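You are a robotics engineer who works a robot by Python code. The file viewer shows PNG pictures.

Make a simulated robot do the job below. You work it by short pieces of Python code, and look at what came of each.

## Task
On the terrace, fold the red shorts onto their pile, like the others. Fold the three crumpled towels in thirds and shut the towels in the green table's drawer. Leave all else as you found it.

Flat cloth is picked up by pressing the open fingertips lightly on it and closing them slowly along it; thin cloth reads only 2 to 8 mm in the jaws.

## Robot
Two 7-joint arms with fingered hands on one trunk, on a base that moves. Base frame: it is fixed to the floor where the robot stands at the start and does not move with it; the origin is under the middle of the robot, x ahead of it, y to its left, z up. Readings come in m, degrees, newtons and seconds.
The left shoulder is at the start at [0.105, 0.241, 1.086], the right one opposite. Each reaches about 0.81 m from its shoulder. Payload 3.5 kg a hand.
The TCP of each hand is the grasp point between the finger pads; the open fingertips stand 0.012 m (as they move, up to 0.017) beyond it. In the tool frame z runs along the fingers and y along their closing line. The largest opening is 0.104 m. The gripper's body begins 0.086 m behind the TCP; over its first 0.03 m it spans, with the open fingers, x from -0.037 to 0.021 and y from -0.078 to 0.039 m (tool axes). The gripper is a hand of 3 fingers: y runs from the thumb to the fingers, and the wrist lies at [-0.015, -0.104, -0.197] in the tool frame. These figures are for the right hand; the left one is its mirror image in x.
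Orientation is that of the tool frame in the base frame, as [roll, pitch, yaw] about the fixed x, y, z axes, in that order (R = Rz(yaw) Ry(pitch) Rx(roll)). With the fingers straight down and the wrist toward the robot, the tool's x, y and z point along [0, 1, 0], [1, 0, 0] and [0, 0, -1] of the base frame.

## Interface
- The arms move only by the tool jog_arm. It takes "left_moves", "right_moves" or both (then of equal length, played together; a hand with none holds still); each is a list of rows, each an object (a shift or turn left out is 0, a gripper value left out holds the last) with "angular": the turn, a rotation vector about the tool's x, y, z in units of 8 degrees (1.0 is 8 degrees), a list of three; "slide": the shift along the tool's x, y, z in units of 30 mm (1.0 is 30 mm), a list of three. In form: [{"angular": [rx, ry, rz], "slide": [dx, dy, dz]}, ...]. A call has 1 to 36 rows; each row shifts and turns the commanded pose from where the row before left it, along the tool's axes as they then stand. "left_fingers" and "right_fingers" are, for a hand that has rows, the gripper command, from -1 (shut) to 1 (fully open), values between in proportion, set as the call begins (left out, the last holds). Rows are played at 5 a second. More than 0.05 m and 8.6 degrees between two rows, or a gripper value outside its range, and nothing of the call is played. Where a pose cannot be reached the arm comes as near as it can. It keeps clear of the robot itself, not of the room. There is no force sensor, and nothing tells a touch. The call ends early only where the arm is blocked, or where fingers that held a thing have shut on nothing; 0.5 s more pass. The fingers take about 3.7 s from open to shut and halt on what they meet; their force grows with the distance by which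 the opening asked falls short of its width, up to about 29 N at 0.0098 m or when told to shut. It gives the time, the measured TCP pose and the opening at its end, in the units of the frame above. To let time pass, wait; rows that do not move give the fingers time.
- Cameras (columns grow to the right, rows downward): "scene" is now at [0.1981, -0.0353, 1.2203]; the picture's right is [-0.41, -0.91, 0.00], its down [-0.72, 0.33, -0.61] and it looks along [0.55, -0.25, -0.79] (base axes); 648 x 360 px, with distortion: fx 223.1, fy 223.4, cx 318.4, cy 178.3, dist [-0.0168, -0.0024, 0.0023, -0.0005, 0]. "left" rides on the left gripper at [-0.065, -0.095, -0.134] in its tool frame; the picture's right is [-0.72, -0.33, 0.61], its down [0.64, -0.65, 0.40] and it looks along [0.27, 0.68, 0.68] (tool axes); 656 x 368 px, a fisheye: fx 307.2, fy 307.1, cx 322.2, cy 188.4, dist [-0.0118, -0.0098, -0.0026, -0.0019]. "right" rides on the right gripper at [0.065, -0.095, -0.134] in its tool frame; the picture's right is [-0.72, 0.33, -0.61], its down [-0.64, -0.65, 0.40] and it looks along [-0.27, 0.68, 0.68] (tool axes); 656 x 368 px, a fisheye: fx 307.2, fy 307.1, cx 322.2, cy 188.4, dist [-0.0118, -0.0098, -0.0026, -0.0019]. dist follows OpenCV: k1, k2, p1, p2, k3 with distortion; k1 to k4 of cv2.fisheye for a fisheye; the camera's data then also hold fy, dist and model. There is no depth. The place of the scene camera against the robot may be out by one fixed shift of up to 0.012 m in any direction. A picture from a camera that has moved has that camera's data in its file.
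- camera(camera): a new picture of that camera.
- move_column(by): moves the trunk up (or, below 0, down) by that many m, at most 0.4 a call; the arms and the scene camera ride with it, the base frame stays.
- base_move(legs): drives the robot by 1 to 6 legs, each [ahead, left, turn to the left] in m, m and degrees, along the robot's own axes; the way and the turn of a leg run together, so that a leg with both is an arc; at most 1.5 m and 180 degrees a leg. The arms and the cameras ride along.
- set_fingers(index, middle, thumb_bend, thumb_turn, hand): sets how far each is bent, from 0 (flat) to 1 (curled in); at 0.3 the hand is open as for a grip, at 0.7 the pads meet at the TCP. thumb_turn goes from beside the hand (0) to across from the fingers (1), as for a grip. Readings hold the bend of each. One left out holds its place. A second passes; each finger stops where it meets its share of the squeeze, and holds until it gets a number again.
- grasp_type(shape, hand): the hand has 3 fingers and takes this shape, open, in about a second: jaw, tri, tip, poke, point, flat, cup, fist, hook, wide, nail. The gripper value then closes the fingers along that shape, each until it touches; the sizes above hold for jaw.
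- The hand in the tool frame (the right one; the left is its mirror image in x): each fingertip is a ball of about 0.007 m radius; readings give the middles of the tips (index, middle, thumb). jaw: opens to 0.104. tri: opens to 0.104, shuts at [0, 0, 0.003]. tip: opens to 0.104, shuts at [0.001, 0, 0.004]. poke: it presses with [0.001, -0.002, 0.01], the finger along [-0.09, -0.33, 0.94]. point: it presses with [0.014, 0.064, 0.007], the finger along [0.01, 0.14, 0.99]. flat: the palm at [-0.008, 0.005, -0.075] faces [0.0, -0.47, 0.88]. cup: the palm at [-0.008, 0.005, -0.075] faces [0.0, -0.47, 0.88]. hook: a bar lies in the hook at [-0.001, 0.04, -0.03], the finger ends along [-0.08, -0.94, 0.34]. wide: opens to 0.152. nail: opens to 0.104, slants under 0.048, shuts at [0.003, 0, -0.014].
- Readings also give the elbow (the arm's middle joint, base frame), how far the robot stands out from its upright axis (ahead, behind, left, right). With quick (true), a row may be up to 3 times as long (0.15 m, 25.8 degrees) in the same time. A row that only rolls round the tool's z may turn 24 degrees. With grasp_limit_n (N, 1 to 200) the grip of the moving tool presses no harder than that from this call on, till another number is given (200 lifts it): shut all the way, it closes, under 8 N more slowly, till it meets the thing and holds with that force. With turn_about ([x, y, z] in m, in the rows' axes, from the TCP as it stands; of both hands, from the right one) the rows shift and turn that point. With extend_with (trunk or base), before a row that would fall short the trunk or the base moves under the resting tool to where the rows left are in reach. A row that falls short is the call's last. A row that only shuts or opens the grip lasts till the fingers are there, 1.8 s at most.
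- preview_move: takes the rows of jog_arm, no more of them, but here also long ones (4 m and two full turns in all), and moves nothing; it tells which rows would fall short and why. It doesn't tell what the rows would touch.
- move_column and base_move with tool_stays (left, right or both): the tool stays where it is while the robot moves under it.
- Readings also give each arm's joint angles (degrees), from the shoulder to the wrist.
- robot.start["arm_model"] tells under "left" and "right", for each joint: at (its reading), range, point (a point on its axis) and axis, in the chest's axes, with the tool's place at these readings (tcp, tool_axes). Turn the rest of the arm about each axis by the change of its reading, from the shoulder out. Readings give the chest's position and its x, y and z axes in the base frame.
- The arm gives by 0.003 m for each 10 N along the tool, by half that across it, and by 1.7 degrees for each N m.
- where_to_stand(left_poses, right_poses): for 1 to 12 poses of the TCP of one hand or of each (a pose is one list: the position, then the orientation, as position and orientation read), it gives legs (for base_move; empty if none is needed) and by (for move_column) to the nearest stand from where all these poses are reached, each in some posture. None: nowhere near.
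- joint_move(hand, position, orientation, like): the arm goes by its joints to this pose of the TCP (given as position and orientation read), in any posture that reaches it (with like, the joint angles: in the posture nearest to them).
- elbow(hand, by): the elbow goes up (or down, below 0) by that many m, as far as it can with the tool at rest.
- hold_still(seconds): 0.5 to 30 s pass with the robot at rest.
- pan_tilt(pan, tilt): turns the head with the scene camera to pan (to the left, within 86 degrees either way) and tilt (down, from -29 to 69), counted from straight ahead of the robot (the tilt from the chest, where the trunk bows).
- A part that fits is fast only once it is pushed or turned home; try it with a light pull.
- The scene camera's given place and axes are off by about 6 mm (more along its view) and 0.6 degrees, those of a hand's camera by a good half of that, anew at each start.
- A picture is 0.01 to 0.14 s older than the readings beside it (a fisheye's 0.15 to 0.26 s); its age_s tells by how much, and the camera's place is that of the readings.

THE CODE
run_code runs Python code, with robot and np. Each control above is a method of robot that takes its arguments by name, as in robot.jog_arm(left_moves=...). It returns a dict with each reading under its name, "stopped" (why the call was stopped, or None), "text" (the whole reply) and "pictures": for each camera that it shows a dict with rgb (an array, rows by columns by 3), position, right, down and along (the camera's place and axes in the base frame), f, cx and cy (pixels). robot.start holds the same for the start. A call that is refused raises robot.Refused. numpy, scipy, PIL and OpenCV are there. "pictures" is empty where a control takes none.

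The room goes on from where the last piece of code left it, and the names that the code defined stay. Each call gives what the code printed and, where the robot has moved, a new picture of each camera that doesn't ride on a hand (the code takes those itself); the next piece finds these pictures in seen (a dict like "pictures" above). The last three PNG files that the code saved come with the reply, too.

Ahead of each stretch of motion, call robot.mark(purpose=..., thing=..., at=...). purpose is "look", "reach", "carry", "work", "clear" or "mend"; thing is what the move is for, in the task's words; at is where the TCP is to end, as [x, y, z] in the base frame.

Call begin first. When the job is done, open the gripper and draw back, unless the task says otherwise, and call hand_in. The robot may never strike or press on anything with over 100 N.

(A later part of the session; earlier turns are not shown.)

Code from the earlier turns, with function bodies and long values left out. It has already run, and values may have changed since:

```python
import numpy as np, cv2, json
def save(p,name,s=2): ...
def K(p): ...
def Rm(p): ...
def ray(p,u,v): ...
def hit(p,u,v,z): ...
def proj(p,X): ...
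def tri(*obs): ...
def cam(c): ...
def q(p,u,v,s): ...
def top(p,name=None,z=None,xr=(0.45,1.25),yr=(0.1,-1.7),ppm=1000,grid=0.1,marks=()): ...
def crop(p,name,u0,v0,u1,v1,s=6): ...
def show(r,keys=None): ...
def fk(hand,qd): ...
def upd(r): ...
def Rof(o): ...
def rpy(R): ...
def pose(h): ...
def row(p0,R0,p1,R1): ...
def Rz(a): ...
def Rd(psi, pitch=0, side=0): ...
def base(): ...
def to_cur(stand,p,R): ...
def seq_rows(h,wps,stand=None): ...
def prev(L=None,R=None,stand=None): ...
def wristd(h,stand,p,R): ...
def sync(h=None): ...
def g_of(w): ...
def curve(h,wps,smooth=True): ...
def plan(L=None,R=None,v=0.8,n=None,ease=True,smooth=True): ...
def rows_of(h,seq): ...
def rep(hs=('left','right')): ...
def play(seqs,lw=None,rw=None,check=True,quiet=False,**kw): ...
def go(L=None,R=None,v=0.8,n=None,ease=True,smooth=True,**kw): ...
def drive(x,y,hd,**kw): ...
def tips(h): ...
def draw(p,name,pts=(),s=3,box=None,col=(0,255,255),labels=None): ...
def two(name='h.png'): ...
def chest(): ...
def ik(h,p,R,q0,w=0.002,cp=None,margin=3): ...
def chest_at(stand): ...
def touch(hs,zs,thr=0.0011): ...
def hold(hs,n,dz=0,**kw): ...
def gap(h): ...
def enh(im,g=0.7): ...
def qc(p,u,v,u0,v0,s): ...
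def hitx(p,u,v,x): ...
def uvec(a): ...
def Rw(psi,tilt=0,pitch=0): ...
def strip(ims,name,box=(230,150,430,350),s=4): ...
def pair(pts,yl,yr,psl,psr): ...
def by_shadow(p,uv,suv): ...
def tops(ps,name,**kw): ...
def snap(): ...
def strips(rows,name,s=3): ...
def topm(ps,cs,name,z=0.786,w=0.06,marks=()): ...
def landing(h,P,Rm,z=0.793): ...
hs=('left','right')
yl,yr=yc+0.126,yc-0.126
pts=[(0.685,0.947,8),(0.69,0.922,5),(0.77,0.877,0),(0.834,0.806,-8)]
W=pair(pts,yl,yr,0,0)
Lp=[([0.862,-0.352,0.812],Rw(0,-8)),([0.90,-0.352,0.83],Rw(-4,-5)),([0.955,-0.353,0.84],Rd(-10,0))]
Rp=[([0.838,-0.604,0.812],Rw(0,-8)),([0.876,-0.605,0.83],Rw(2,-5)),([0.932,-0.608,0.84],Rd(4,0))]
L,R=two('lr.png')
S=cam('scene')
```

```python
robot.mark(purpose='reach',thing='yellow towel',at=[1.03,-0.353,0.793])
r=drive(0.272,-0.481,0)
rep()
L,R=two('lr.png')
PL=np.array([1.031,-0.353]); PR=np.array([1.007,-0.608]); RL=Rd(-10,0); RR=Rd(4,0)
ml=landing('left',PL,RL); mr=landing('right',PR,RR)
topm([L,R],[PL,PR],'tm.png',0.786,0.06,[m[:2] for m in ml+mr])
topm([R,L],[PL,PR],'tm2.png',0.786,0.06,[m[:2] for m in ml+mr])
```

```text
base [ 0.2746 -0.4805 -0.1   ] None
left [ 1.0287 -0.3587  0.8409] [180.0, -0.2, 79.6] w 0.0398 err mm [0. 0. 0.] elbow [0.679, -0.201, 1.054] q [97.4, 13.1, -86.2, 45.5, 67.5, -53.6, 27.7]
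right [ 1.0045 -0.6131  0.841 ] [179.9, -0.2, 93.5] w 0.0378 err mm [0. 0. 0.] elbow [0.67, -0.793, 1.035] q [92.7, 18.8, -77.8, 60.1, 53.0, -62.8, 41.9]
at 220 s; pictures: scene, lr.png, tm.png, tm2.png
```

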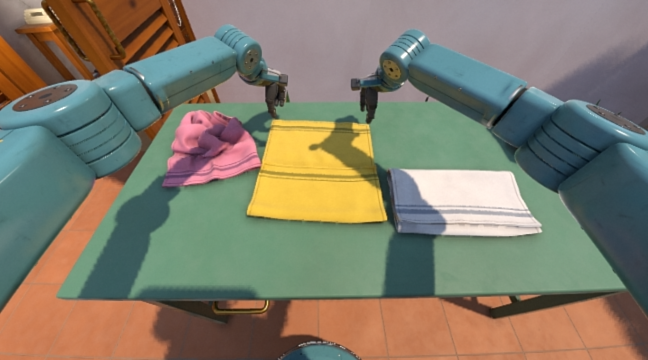

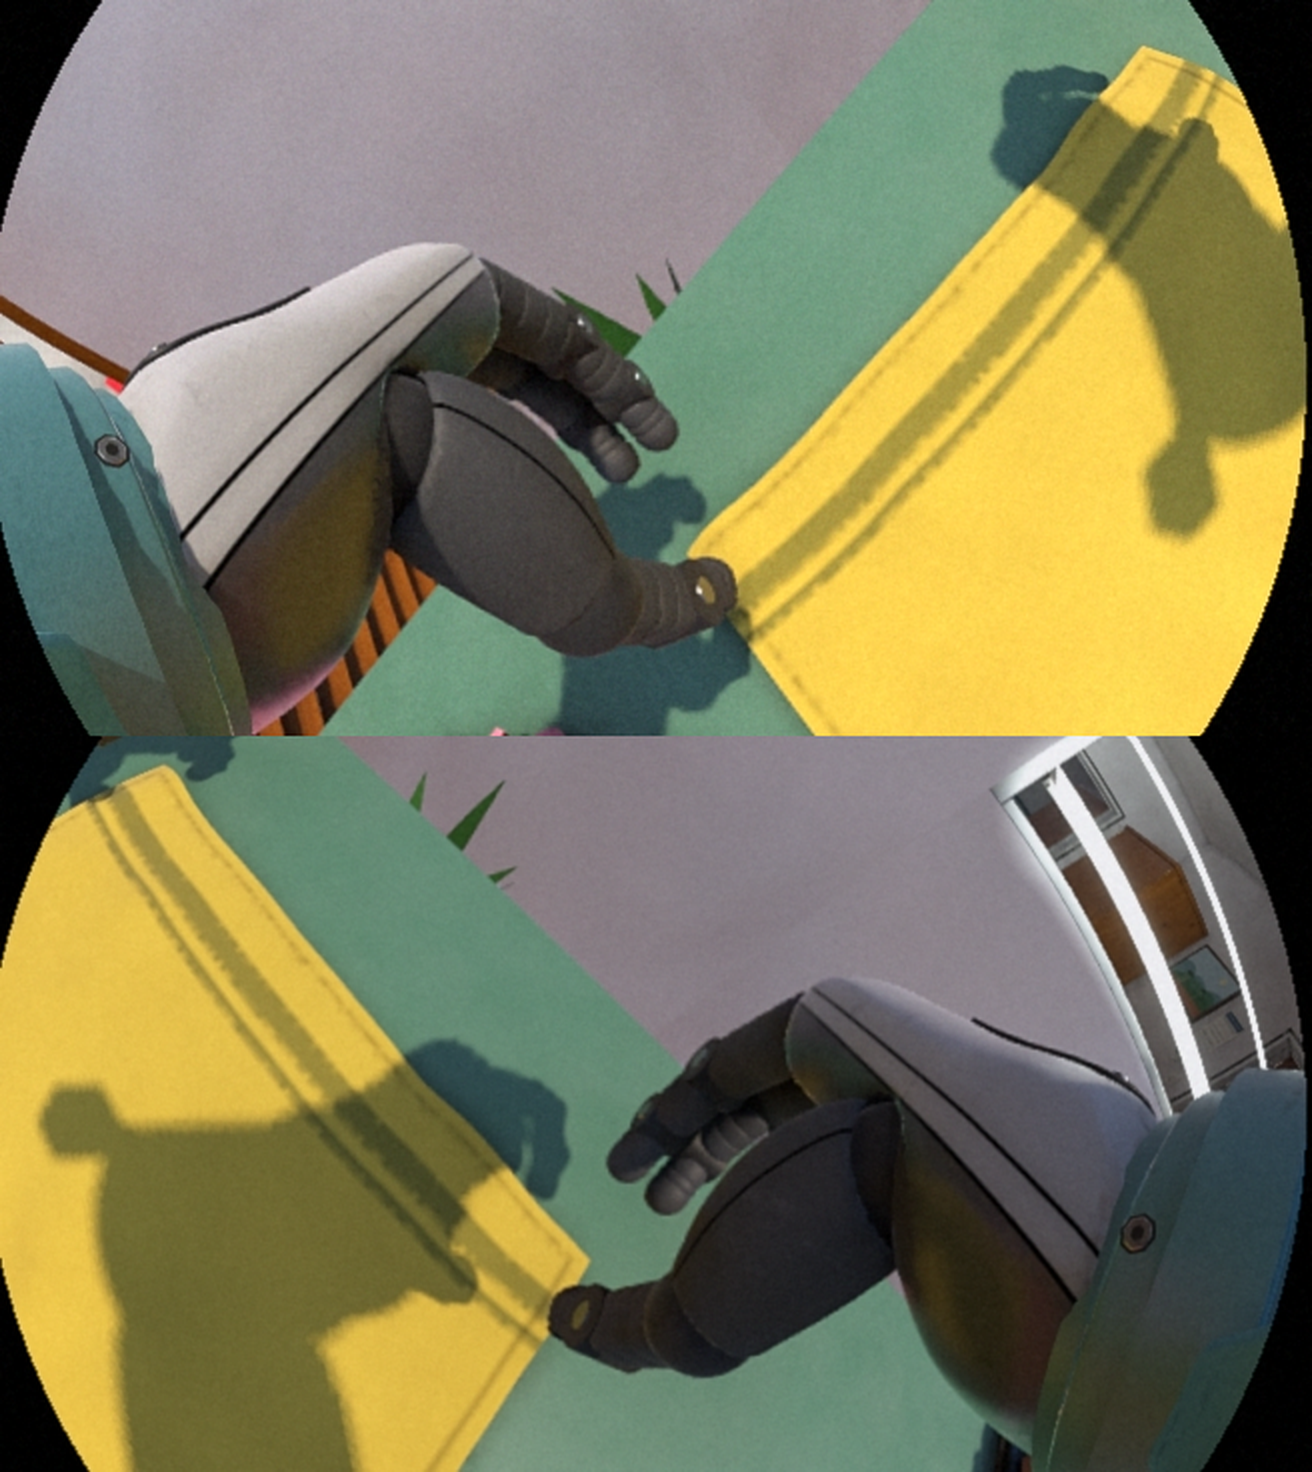

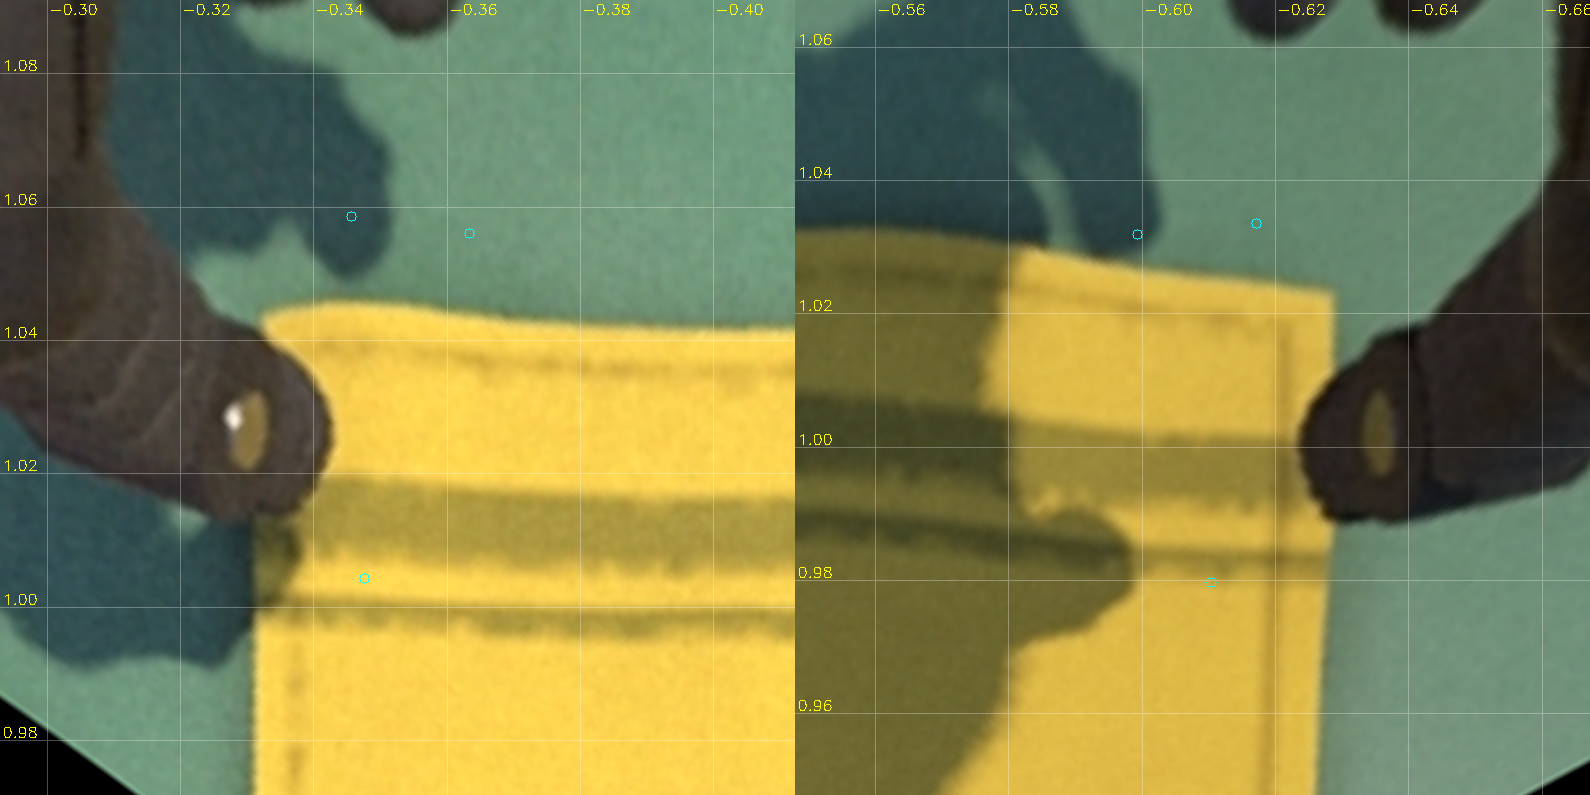

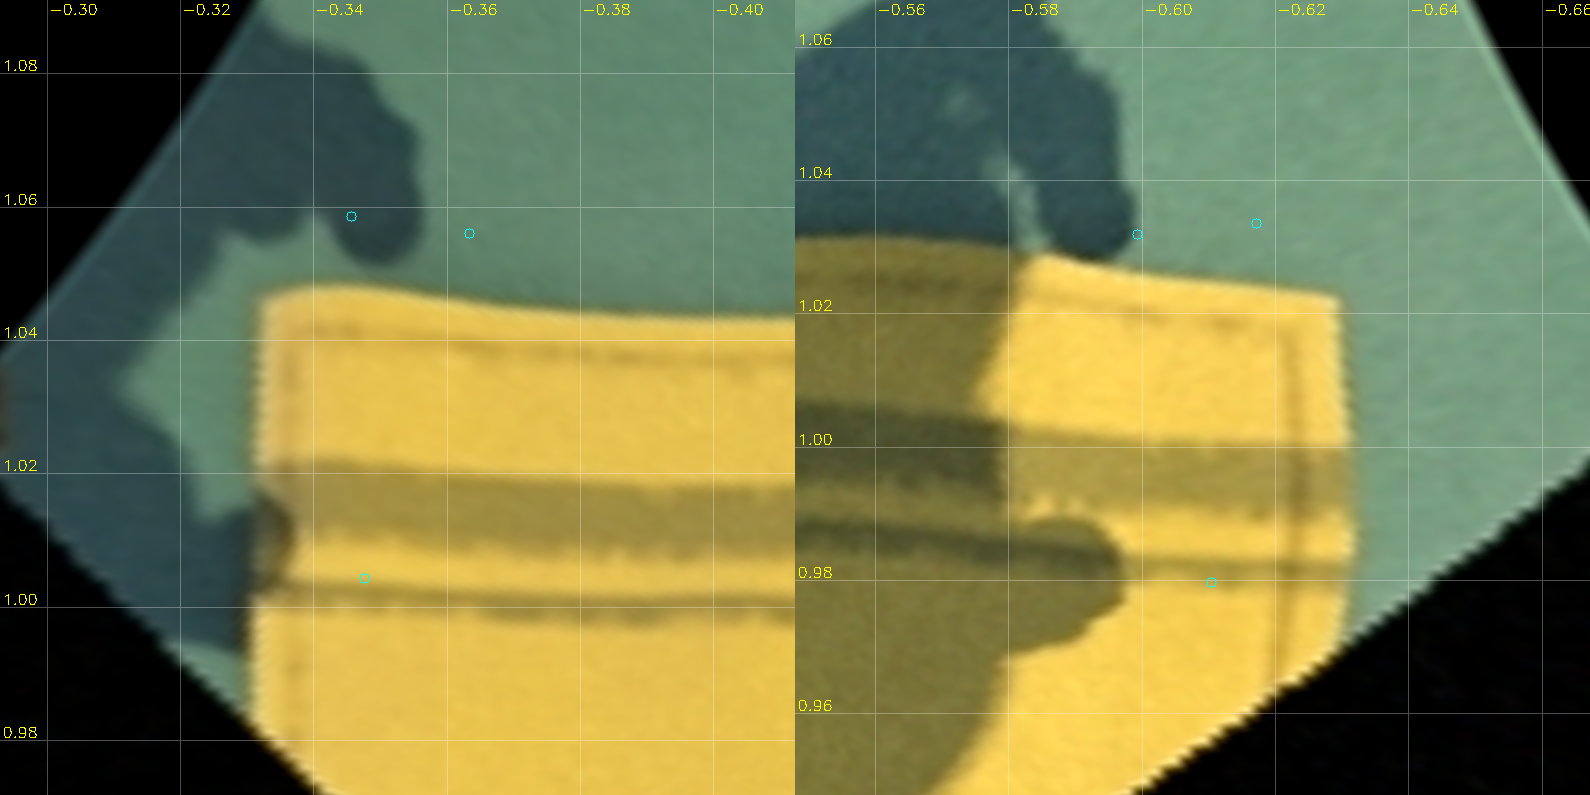

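```python
PL=np.array([1.030,-0.353]); PR=np.array([1.011,-0.609]); RL=Rd(-10,0); RR=Rd(0,0)
r=go(L=[([PL[0],PL[1],0.812],RL),([PL[0],PL[1],0.7928],RL)],R=[([PR[0],PR[1],0.812],RR),([PR[0],PR[1],0.7928],RR)],v=0.4)
r=hold(hs,4,dz=-0.0005,lw=0.02,rw=0.02)
L,R=two('lr.png')
print([gap(h) for h in hs])
```

```text
left [ 1.0301 -0.3532  0.7941] [-179.9, -0.2, 80.1] w 0.04 err mm [ 0.1 -0.2  1.3] elbow [0.677, -0.21, 1.03] q [92.7, 11.4, -86.0, 40.8, 65.8, -48.9, 26.4]
right [ 1.0116 -0.6089  0.7942] [-179.9, -0.2, 90.1] w 0.0381 err mm [0.6 0.1 1.4] elbow [0.67, -0.771, 1.013] q [88.7, 14.5, -78.6, 52.8, 49.0, -58.6, 44.8]
left [ 1.0305 -0.3532  0.7935] [180.0, -0.2, 80.1] w 0.0112 err mm [ 0.5 -0.2  1.2] elbow [0.677, -0.209, 1.029] q [92.7, 11.5, -86.1, 40.9, 65.7, -48.7, 26.5]
right [ 1.0116 -0.6092  0.7932] [-179.9, -0.2, 90.1] w 0.0125 err mm [ 0.6 -0.2  0.9] elbow [0.67, -0.771, 1.013] q [88.6, 14.6, -78.6, 53.1, 48.8, -58.6, 45.0]
[0.0209, 0.0224]
at 223 s; pictures: scene, lr.png
```

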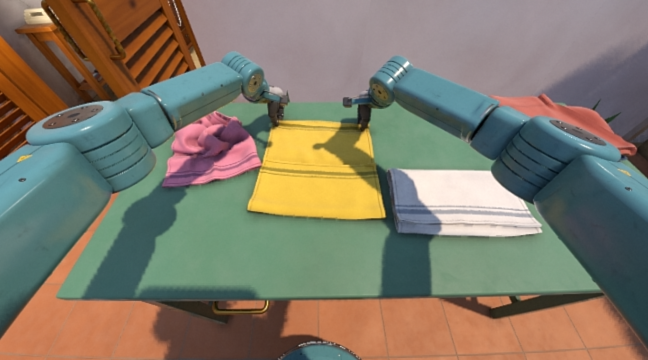

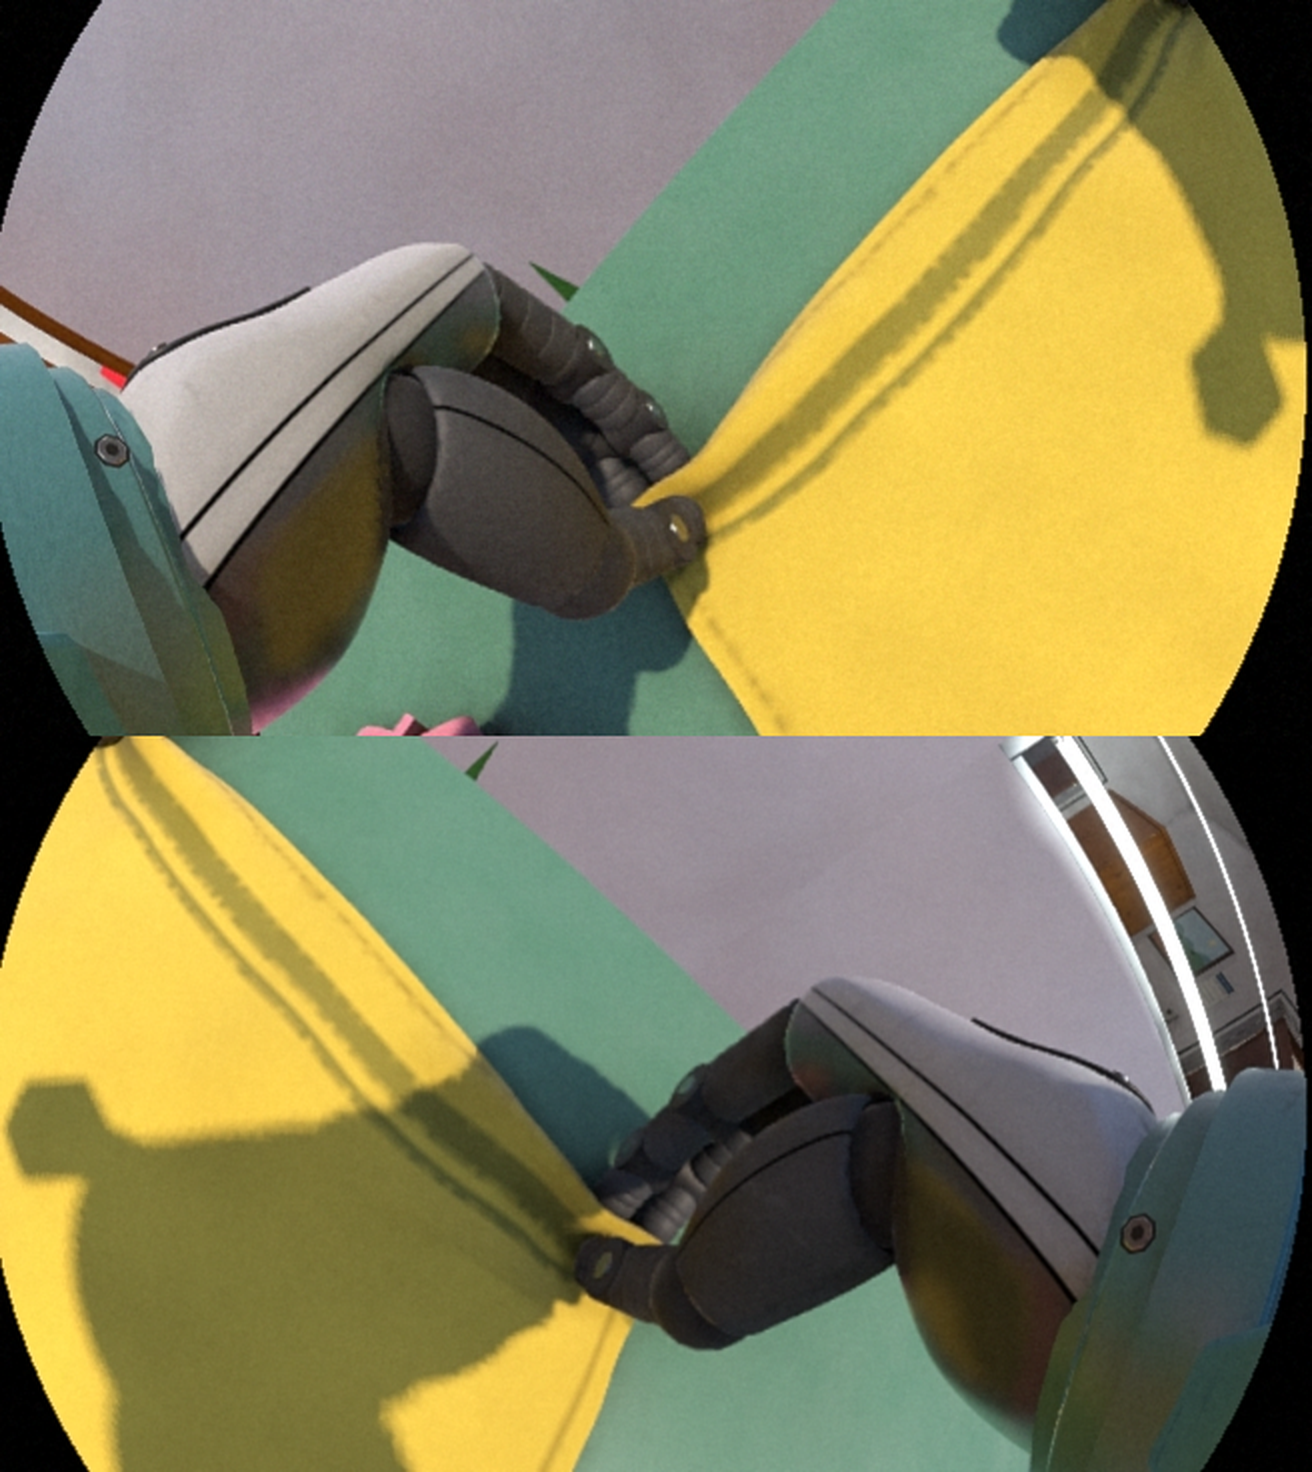

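```python
r=hold(hs,3,dz=-0.0003,lw=0,rw=0)
print([gap(h) for h in hs])
S=cam('scene')
top(S,'top.png',z=0.789,xr=(0.6,1.12),yr=(-0.22,-0.75),ppm=1800,grid=0.05)
L,R=two('lr.png')
```

```text
left [ 1.0303 -0.3527  0.7927] [-179.9, -0.2, 80.1] w 0.0059 err mm [0.3 0.3 0.7] elbow [0.677, -0.209, 1.029] q [92.6, 11.5, -86.1, 40.9, 65.6, -48.7, 26.5]
right [ 1.0116 -0.6094  0.7935] [-179.9, -0.2, 90.1] w 0.0022 err mm [ 0.6 -0.4  1.5] elbow [0.67, -0.771, 1.013] q [88.6, 14.7, -78.6, 53.1, 48.8, -58.6, 45.0]
[0.0118, 0.0144]
at 225 s; pictures: scene, top.png, lr.png
```

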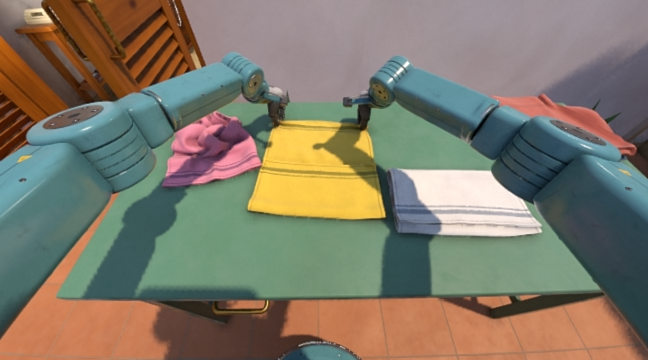

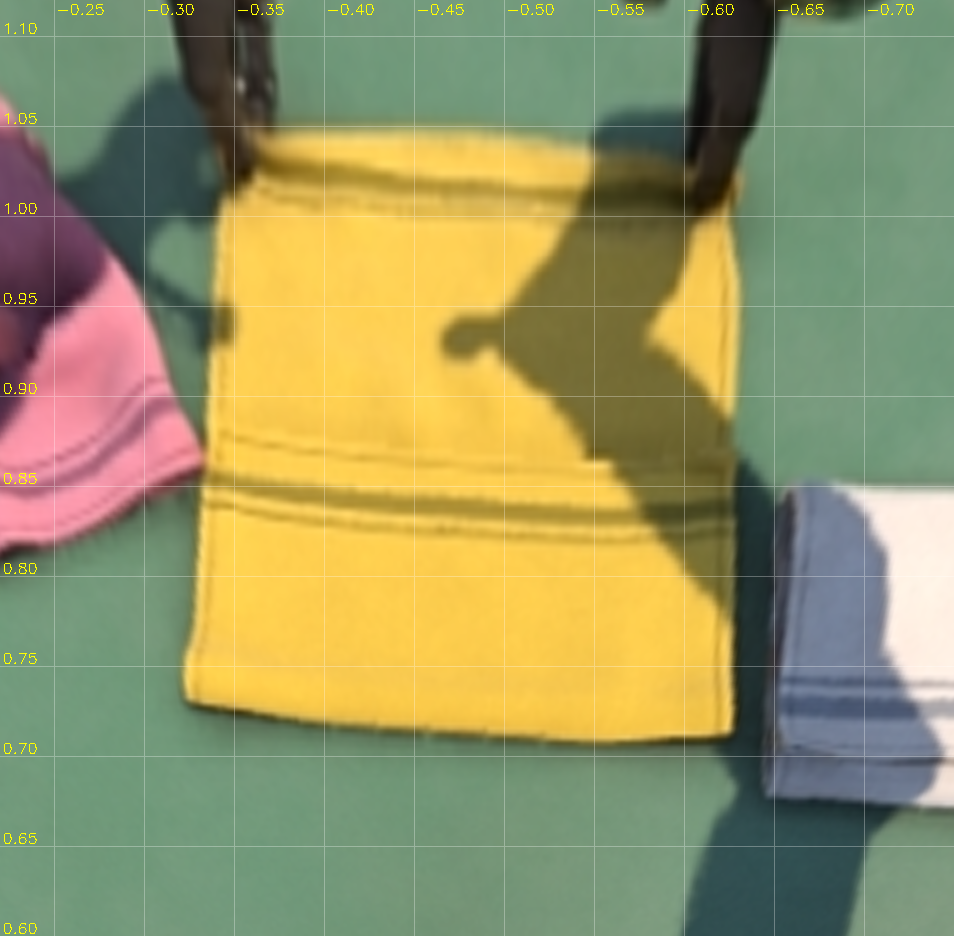

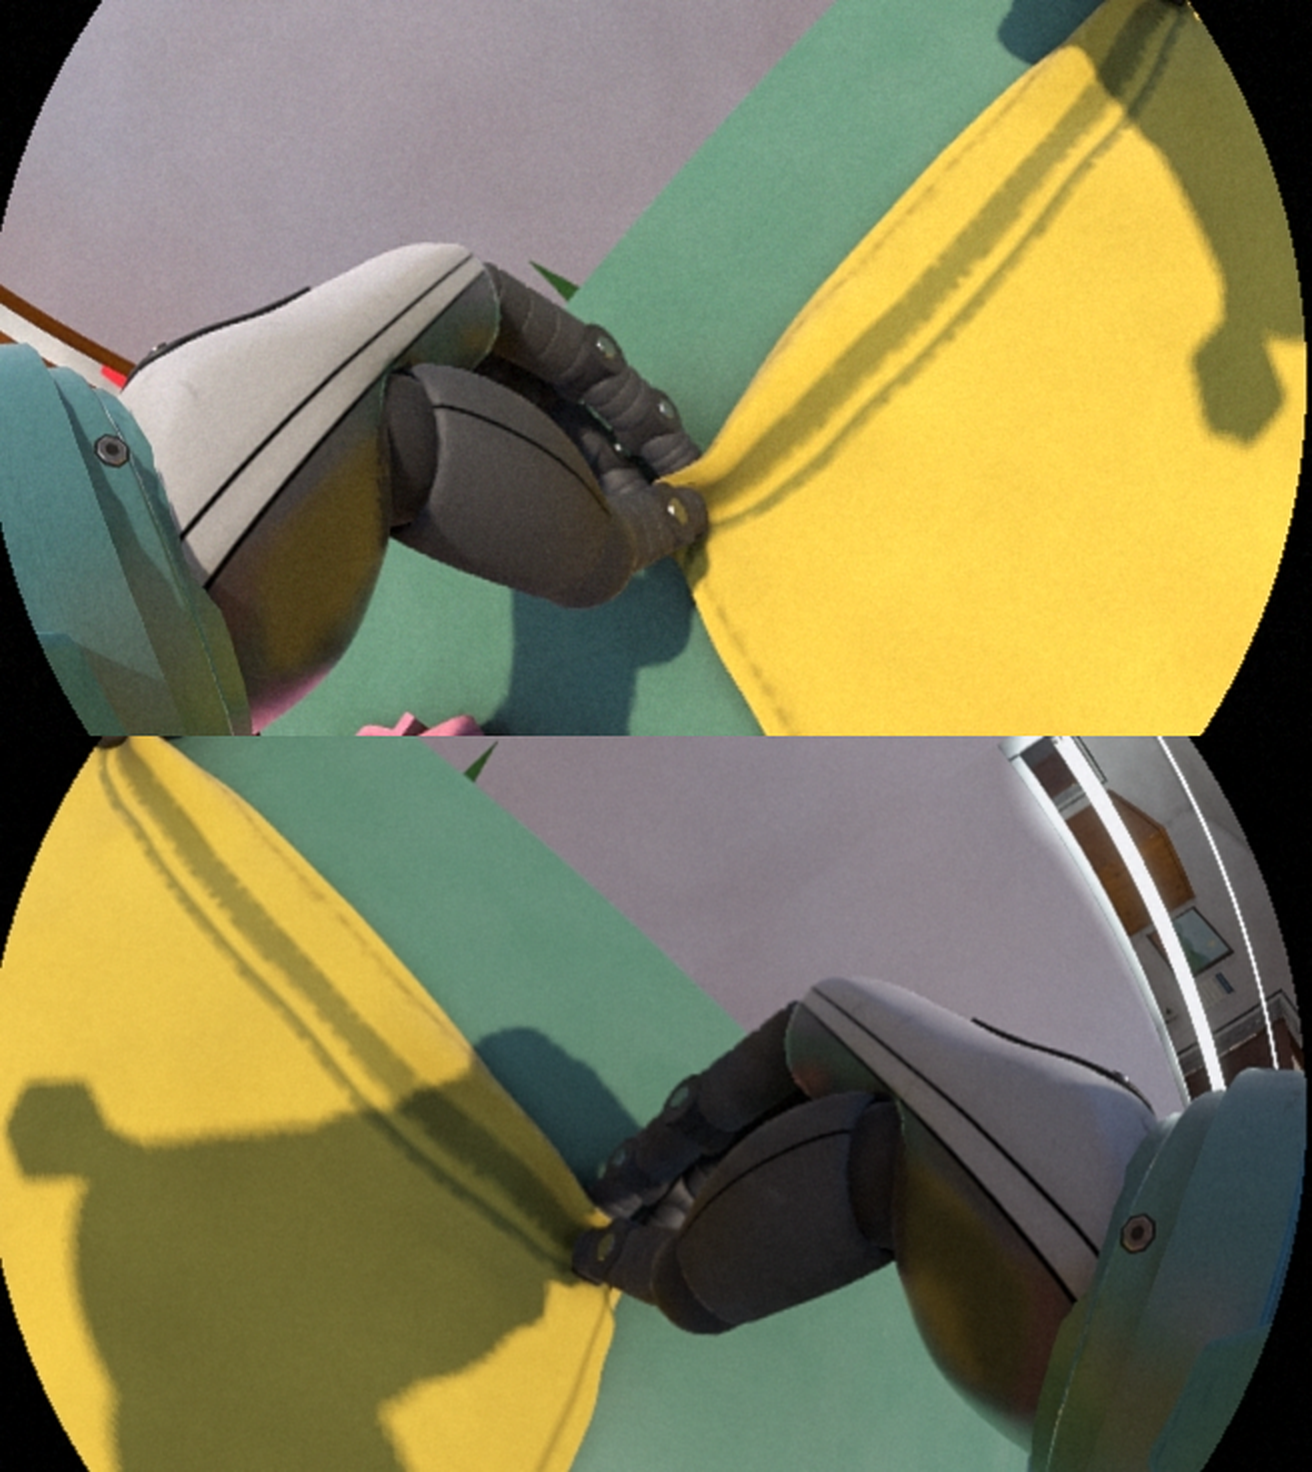

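```python
robot.mark(purpose='work',thing='yellow towel',at=[0.764,-0.348,0.813])
base_pts=[(0.935,0.83,6),(0.85,0.885,20),(0.775,0.862,30),(0.737,0.828,26),(0.719,0.813,22)]
dl=[0.062,0.054,0.048,0.046,0.045]; dr=[0.044,0.039,0.035,0.033,0.032]
yls=[-0.352,-0.351,-0.349,-0.348,-0.348]; yrs=[-0.609,-0.608,-0.607,-0.606,-0.606]
Lp=[([x+a,y,z],Rw(-10,t)) for (x,z,t),a,y in zip(base_pts,dl,yls)]
Rp=[([x+a,y,z],Rw(2,t)) for (x,z,t),a,y in zip(base_pts,dr,yrs)]
r=go(L=Lp,R=Rp,v=0.5)
print([gap(h) for h in hs])
S=cam('scene'); save(S,'s.png',2)
L,R=two('lr.png')
tops([L,R],'tt.png',z=0.795,xr=(0.6,1.0),yr=(-0.25,-0.70),ppm=1700,grid=0.05)
```

```text
left [ 0.7642 -0.348   0.813 ] [158.3, -4.0, 80.8] w 0.0009 err mm [0.2 0.  0. ] elbow [0.588, -0.039, 0.995] q [81.2, 47.4, -98.3, 138.2, 2.1, -84.6, 87.5]
right [ 0.7516 -0.6057  0.8126] [158.1, 0.7, 92.0] w 0.0 err mm [ 0.6  0.3 -0.4] elbow [0.587, -0.905, 0.961] q [73.1, 42.6, -91.8, 139.1, -0.9, -95.0, 89.6]
[0.0117, 0.0128]
at 229 s; pictures: scene, s.png, lr.png, tt.png
```

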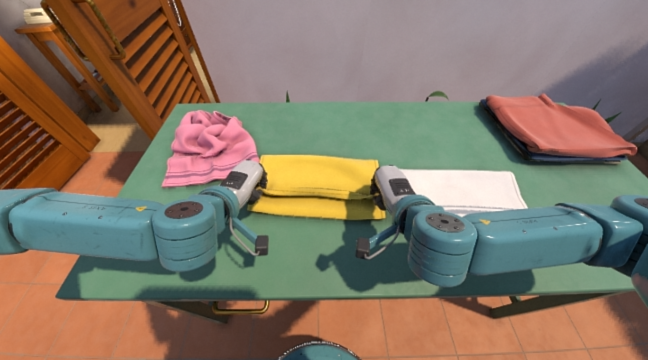

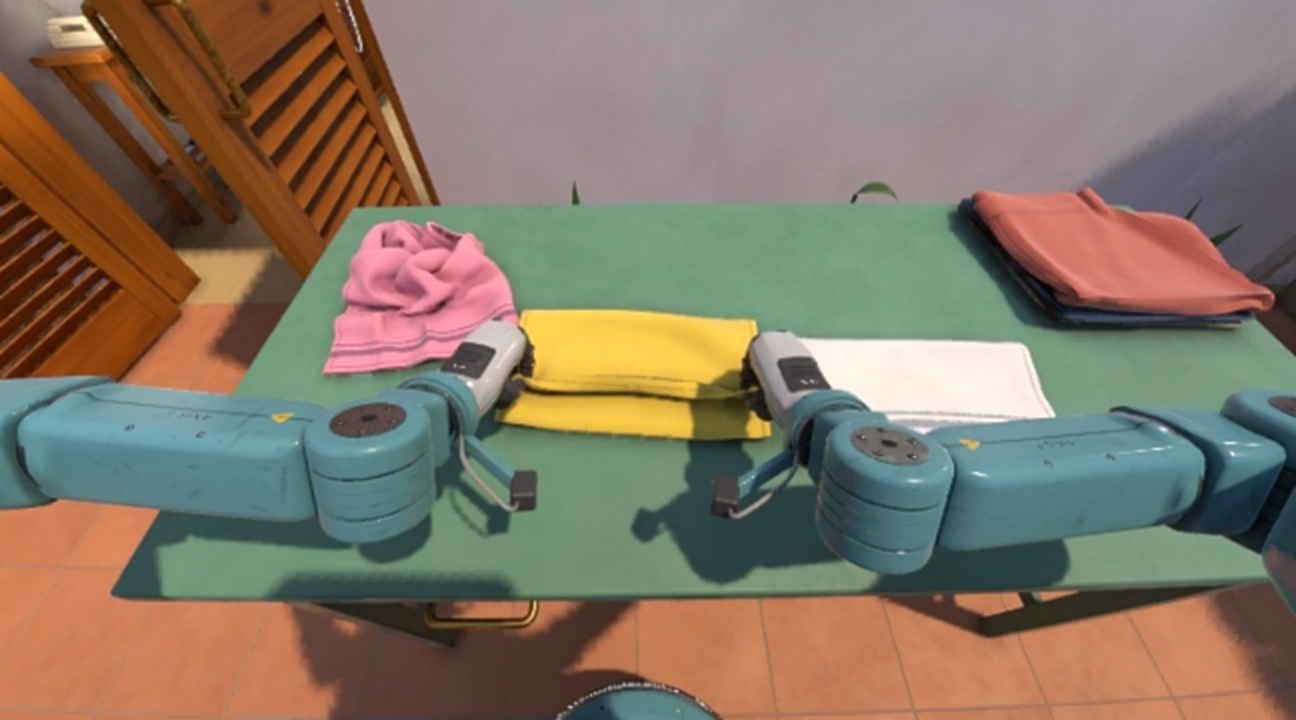

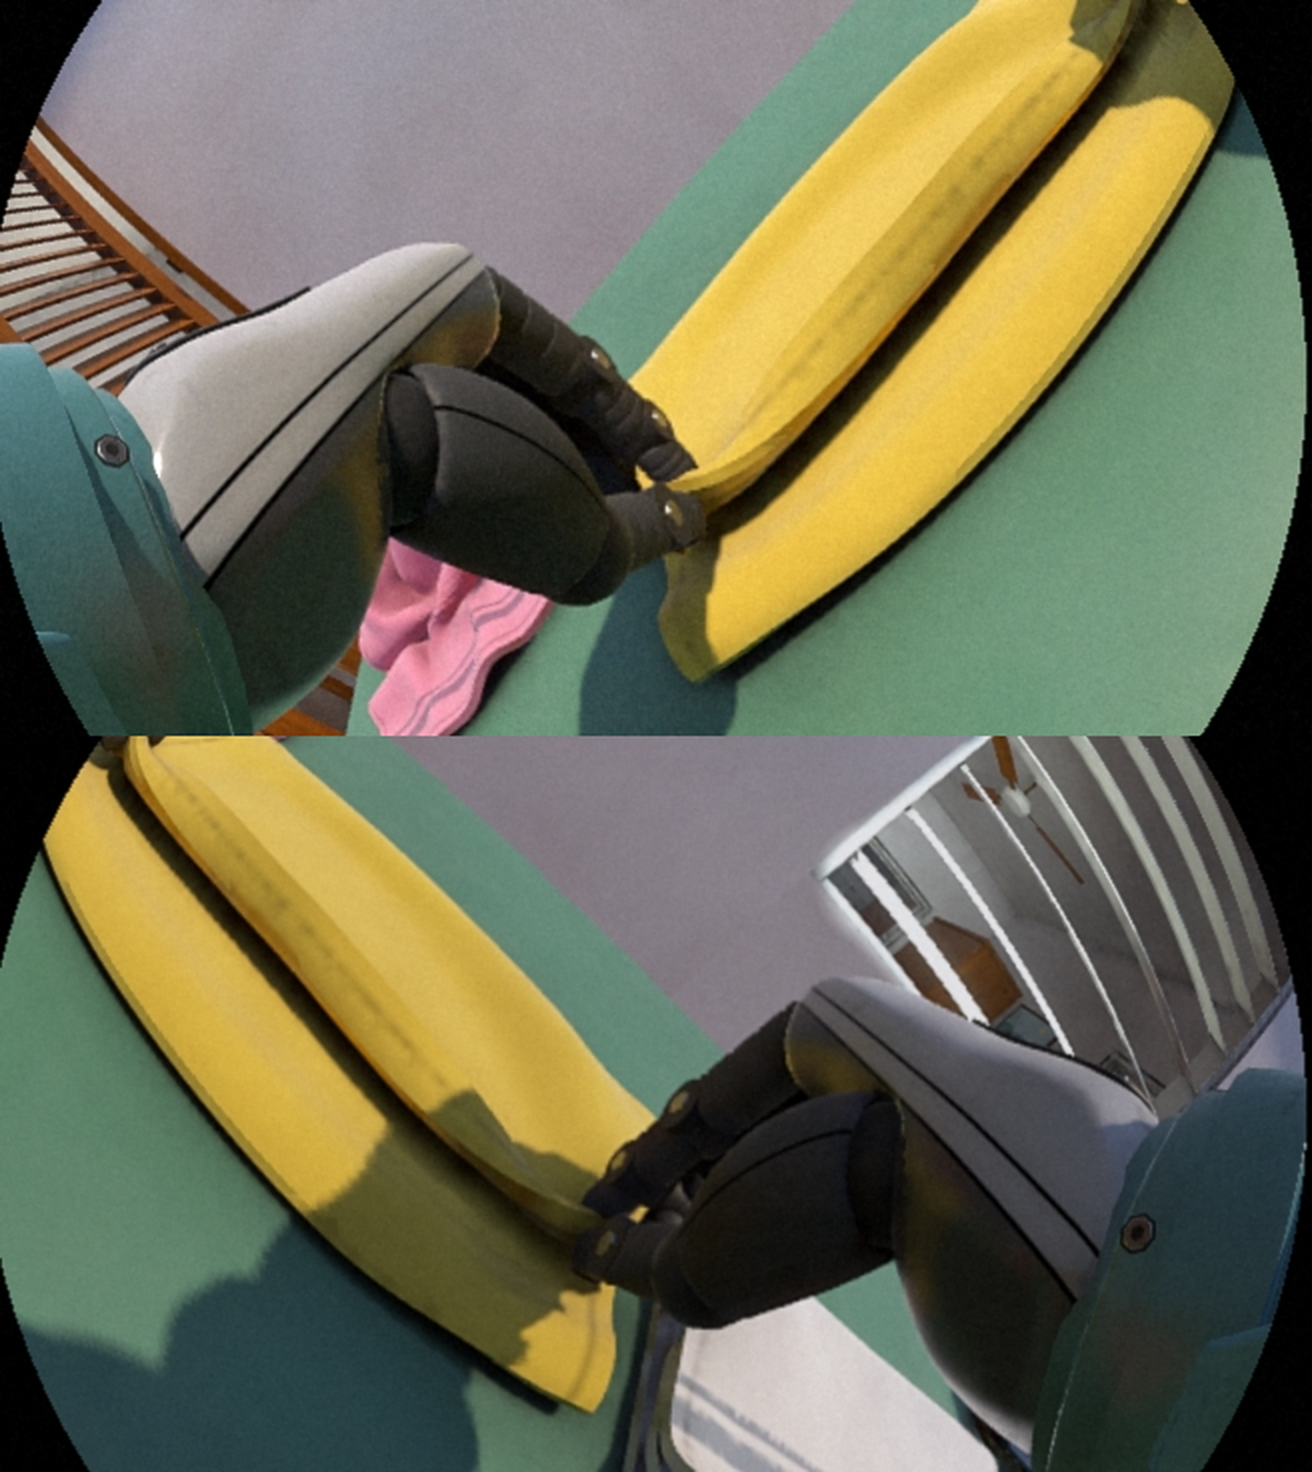

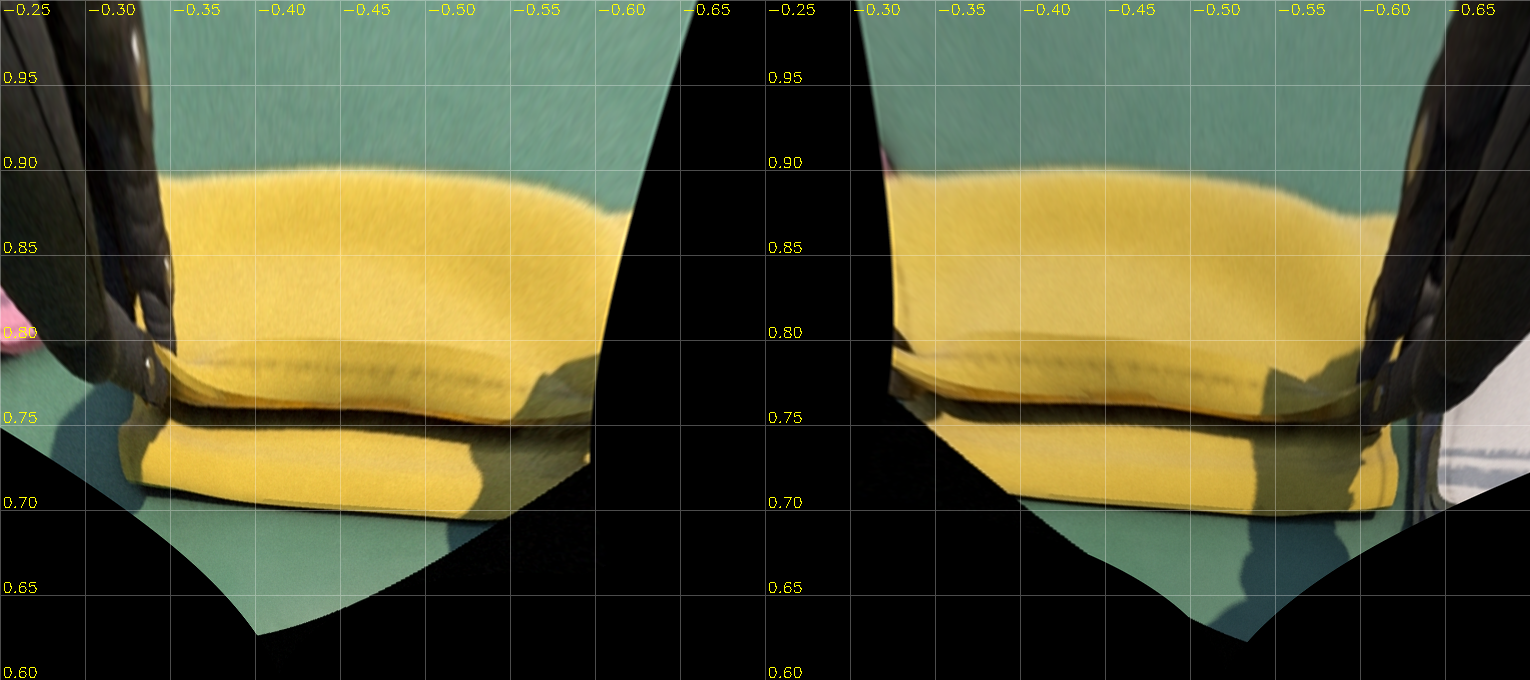

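```python
robot.mark(purpose='clear',thing='yellow towel',at=[0.717,-0.348,0.814])
r=hold(hs,5,lw=0.034,rw=0.034,quiet=True)
Lp=[([0.745,-0.348,0.815],Rw(-10,8)),([0.717,-0.348,0.814],Rw(-10,-4))]
Rp=[([0.732,-0.606,0.815],Rw(2,8)),([0.704,-0.606,0.814],Rw(2,-4))]
r=go(L=Lp,R=Rp,v=0.3)
S=cam('scene'); save(S,'s.png',2)
L,R=two('lr.png')
```

```text
left [ 0.7177 -0.3479  0.8143] [-176.2, 0.7, 80.1] w 0.0356 err mm [0.7 0.1 0.3] elbow [0.597, -0.037, 1.026] q [88.5, 47.7, -89.8, 136.4, 42.2, -83.2, 81.2]
right [ 0.7045 -0.6062  0.8148] [-176.0, 0.0, 92.2] w 0.0326 err mm [ 0.5 -0.2  0.8] elbow [0.602, -0.902, 0.984] q [78.0, 41.8, -79.8, 138.0, 38.3, -98.0, 85.7]
at 233 s; pictures: scene, s.png, lr.png
```

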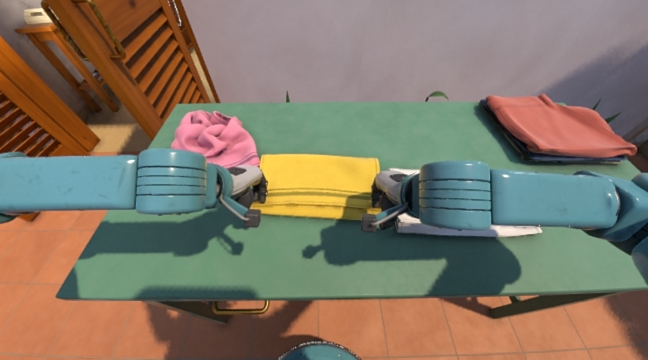

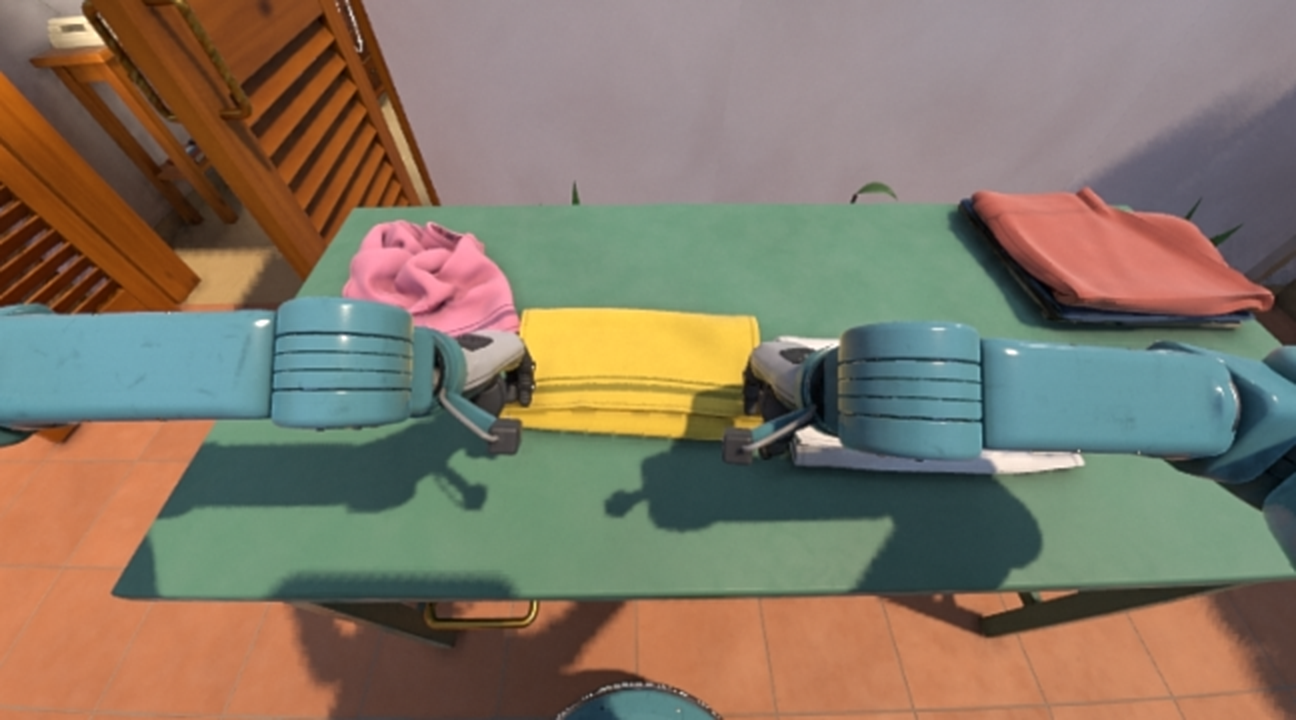

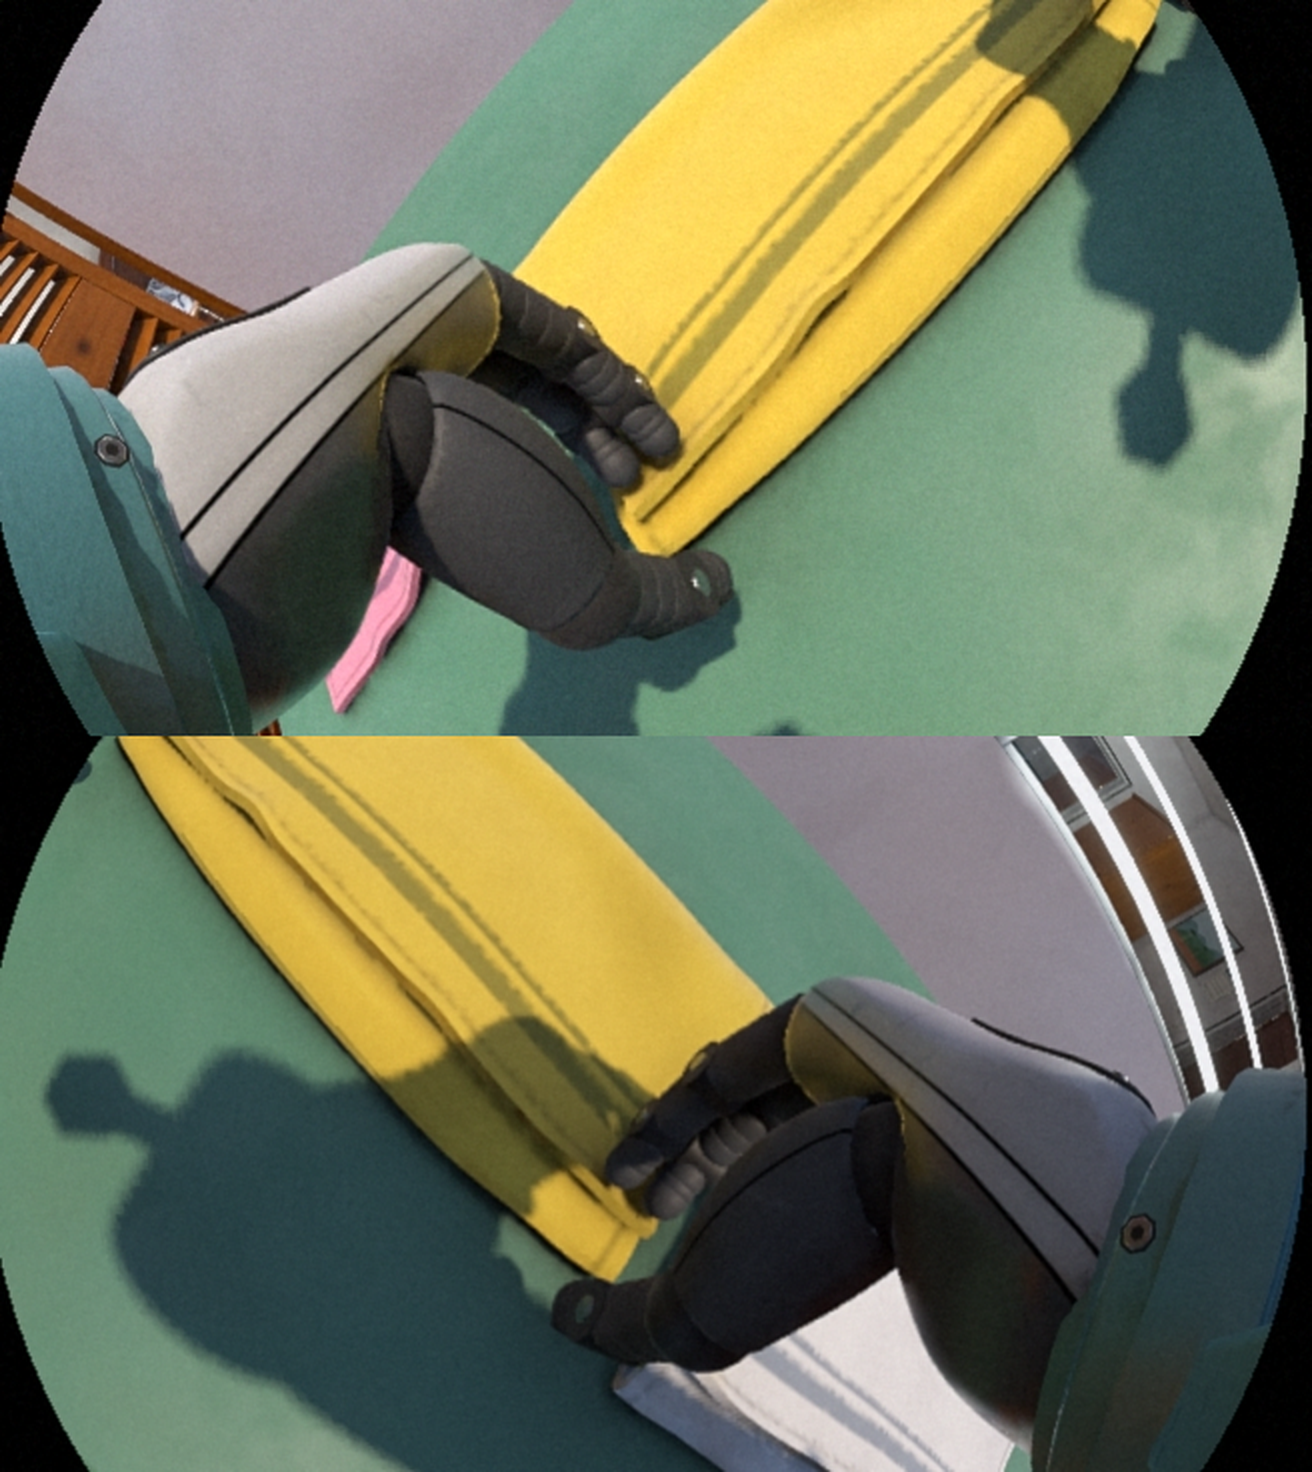

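```python
S_old=S
robot.mark(purpose='clear',thing='yellow towel',at=[0.77,-0.39,0.90])
r=go(L=[([0.715,-0.348,0.84],Rw(-10,-3)),([0.785,-0.385,0.90],Rw(-3,4))],R=[([0.702,-0.606,0.84],Rw(2,-3)),([0.81,-0.635,0.90],Rw(12,4))],v=0.7)
Ly,Ry=two('lr.png')
tops([Ly,Ry],'tt.png',z=0.797,xr=(0.6,1.15),yr=(-0.05,-0.70),ppm=1200,grid=0.05)
robot.mark(purpose='reach',thing='pink towel',at=[0.71,-0.065,0.90])
r=drive(0.20,-0.165,0)
rep()
S=cam('scene'); save(S,'s.png',2)
L,R=two('lr2.png')
```

```text
left [ 0.7855 -0.3852  0.9002] [176.0, -0.1, 87.0] w 0.0356 err mm [ 0.5 -0.2  0.2] elbow [0.6409, -0.087, 1.065] q [98.6, 36.0, -83.6, 126.5, 47.6, -92.2, 84.4]
right [ 0.81   -0.6353  0.8994] [176.1, 1.1, 101.8] w 0.0326 err mm [ 0.  -0.3 -0.6] elbow [0.598, -0.926, 1.034] q [88.1, 47.5, -70.9, 124.5, 48.9, -83.0, 60.8]
base [ 0.1999 -0.1644 -0.3   ] None
left [ 0.7096 -0.0702  0.9001] [176.0, -0.1, 87.0] w 0.0356 err mm [0. 0. 0.] elbow [0.565, 0.228, 1.065] q [98.6, 36.1, -83.6, 126.5, 47.6, -92.2, 84.4]
right [ 0.7341 -0.3204  0.8993] [176.2, 1.1, 101.8] w 0.0326 err mm [0. 0. 0.] elbow [0.522, -0.611, 1.034] q [88.1, 47.5, -70.9, 124.5, 49.0, -83.0, 60.8]
at 238 s; pictures: scene, tt.png, s.png, lr2.png
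```

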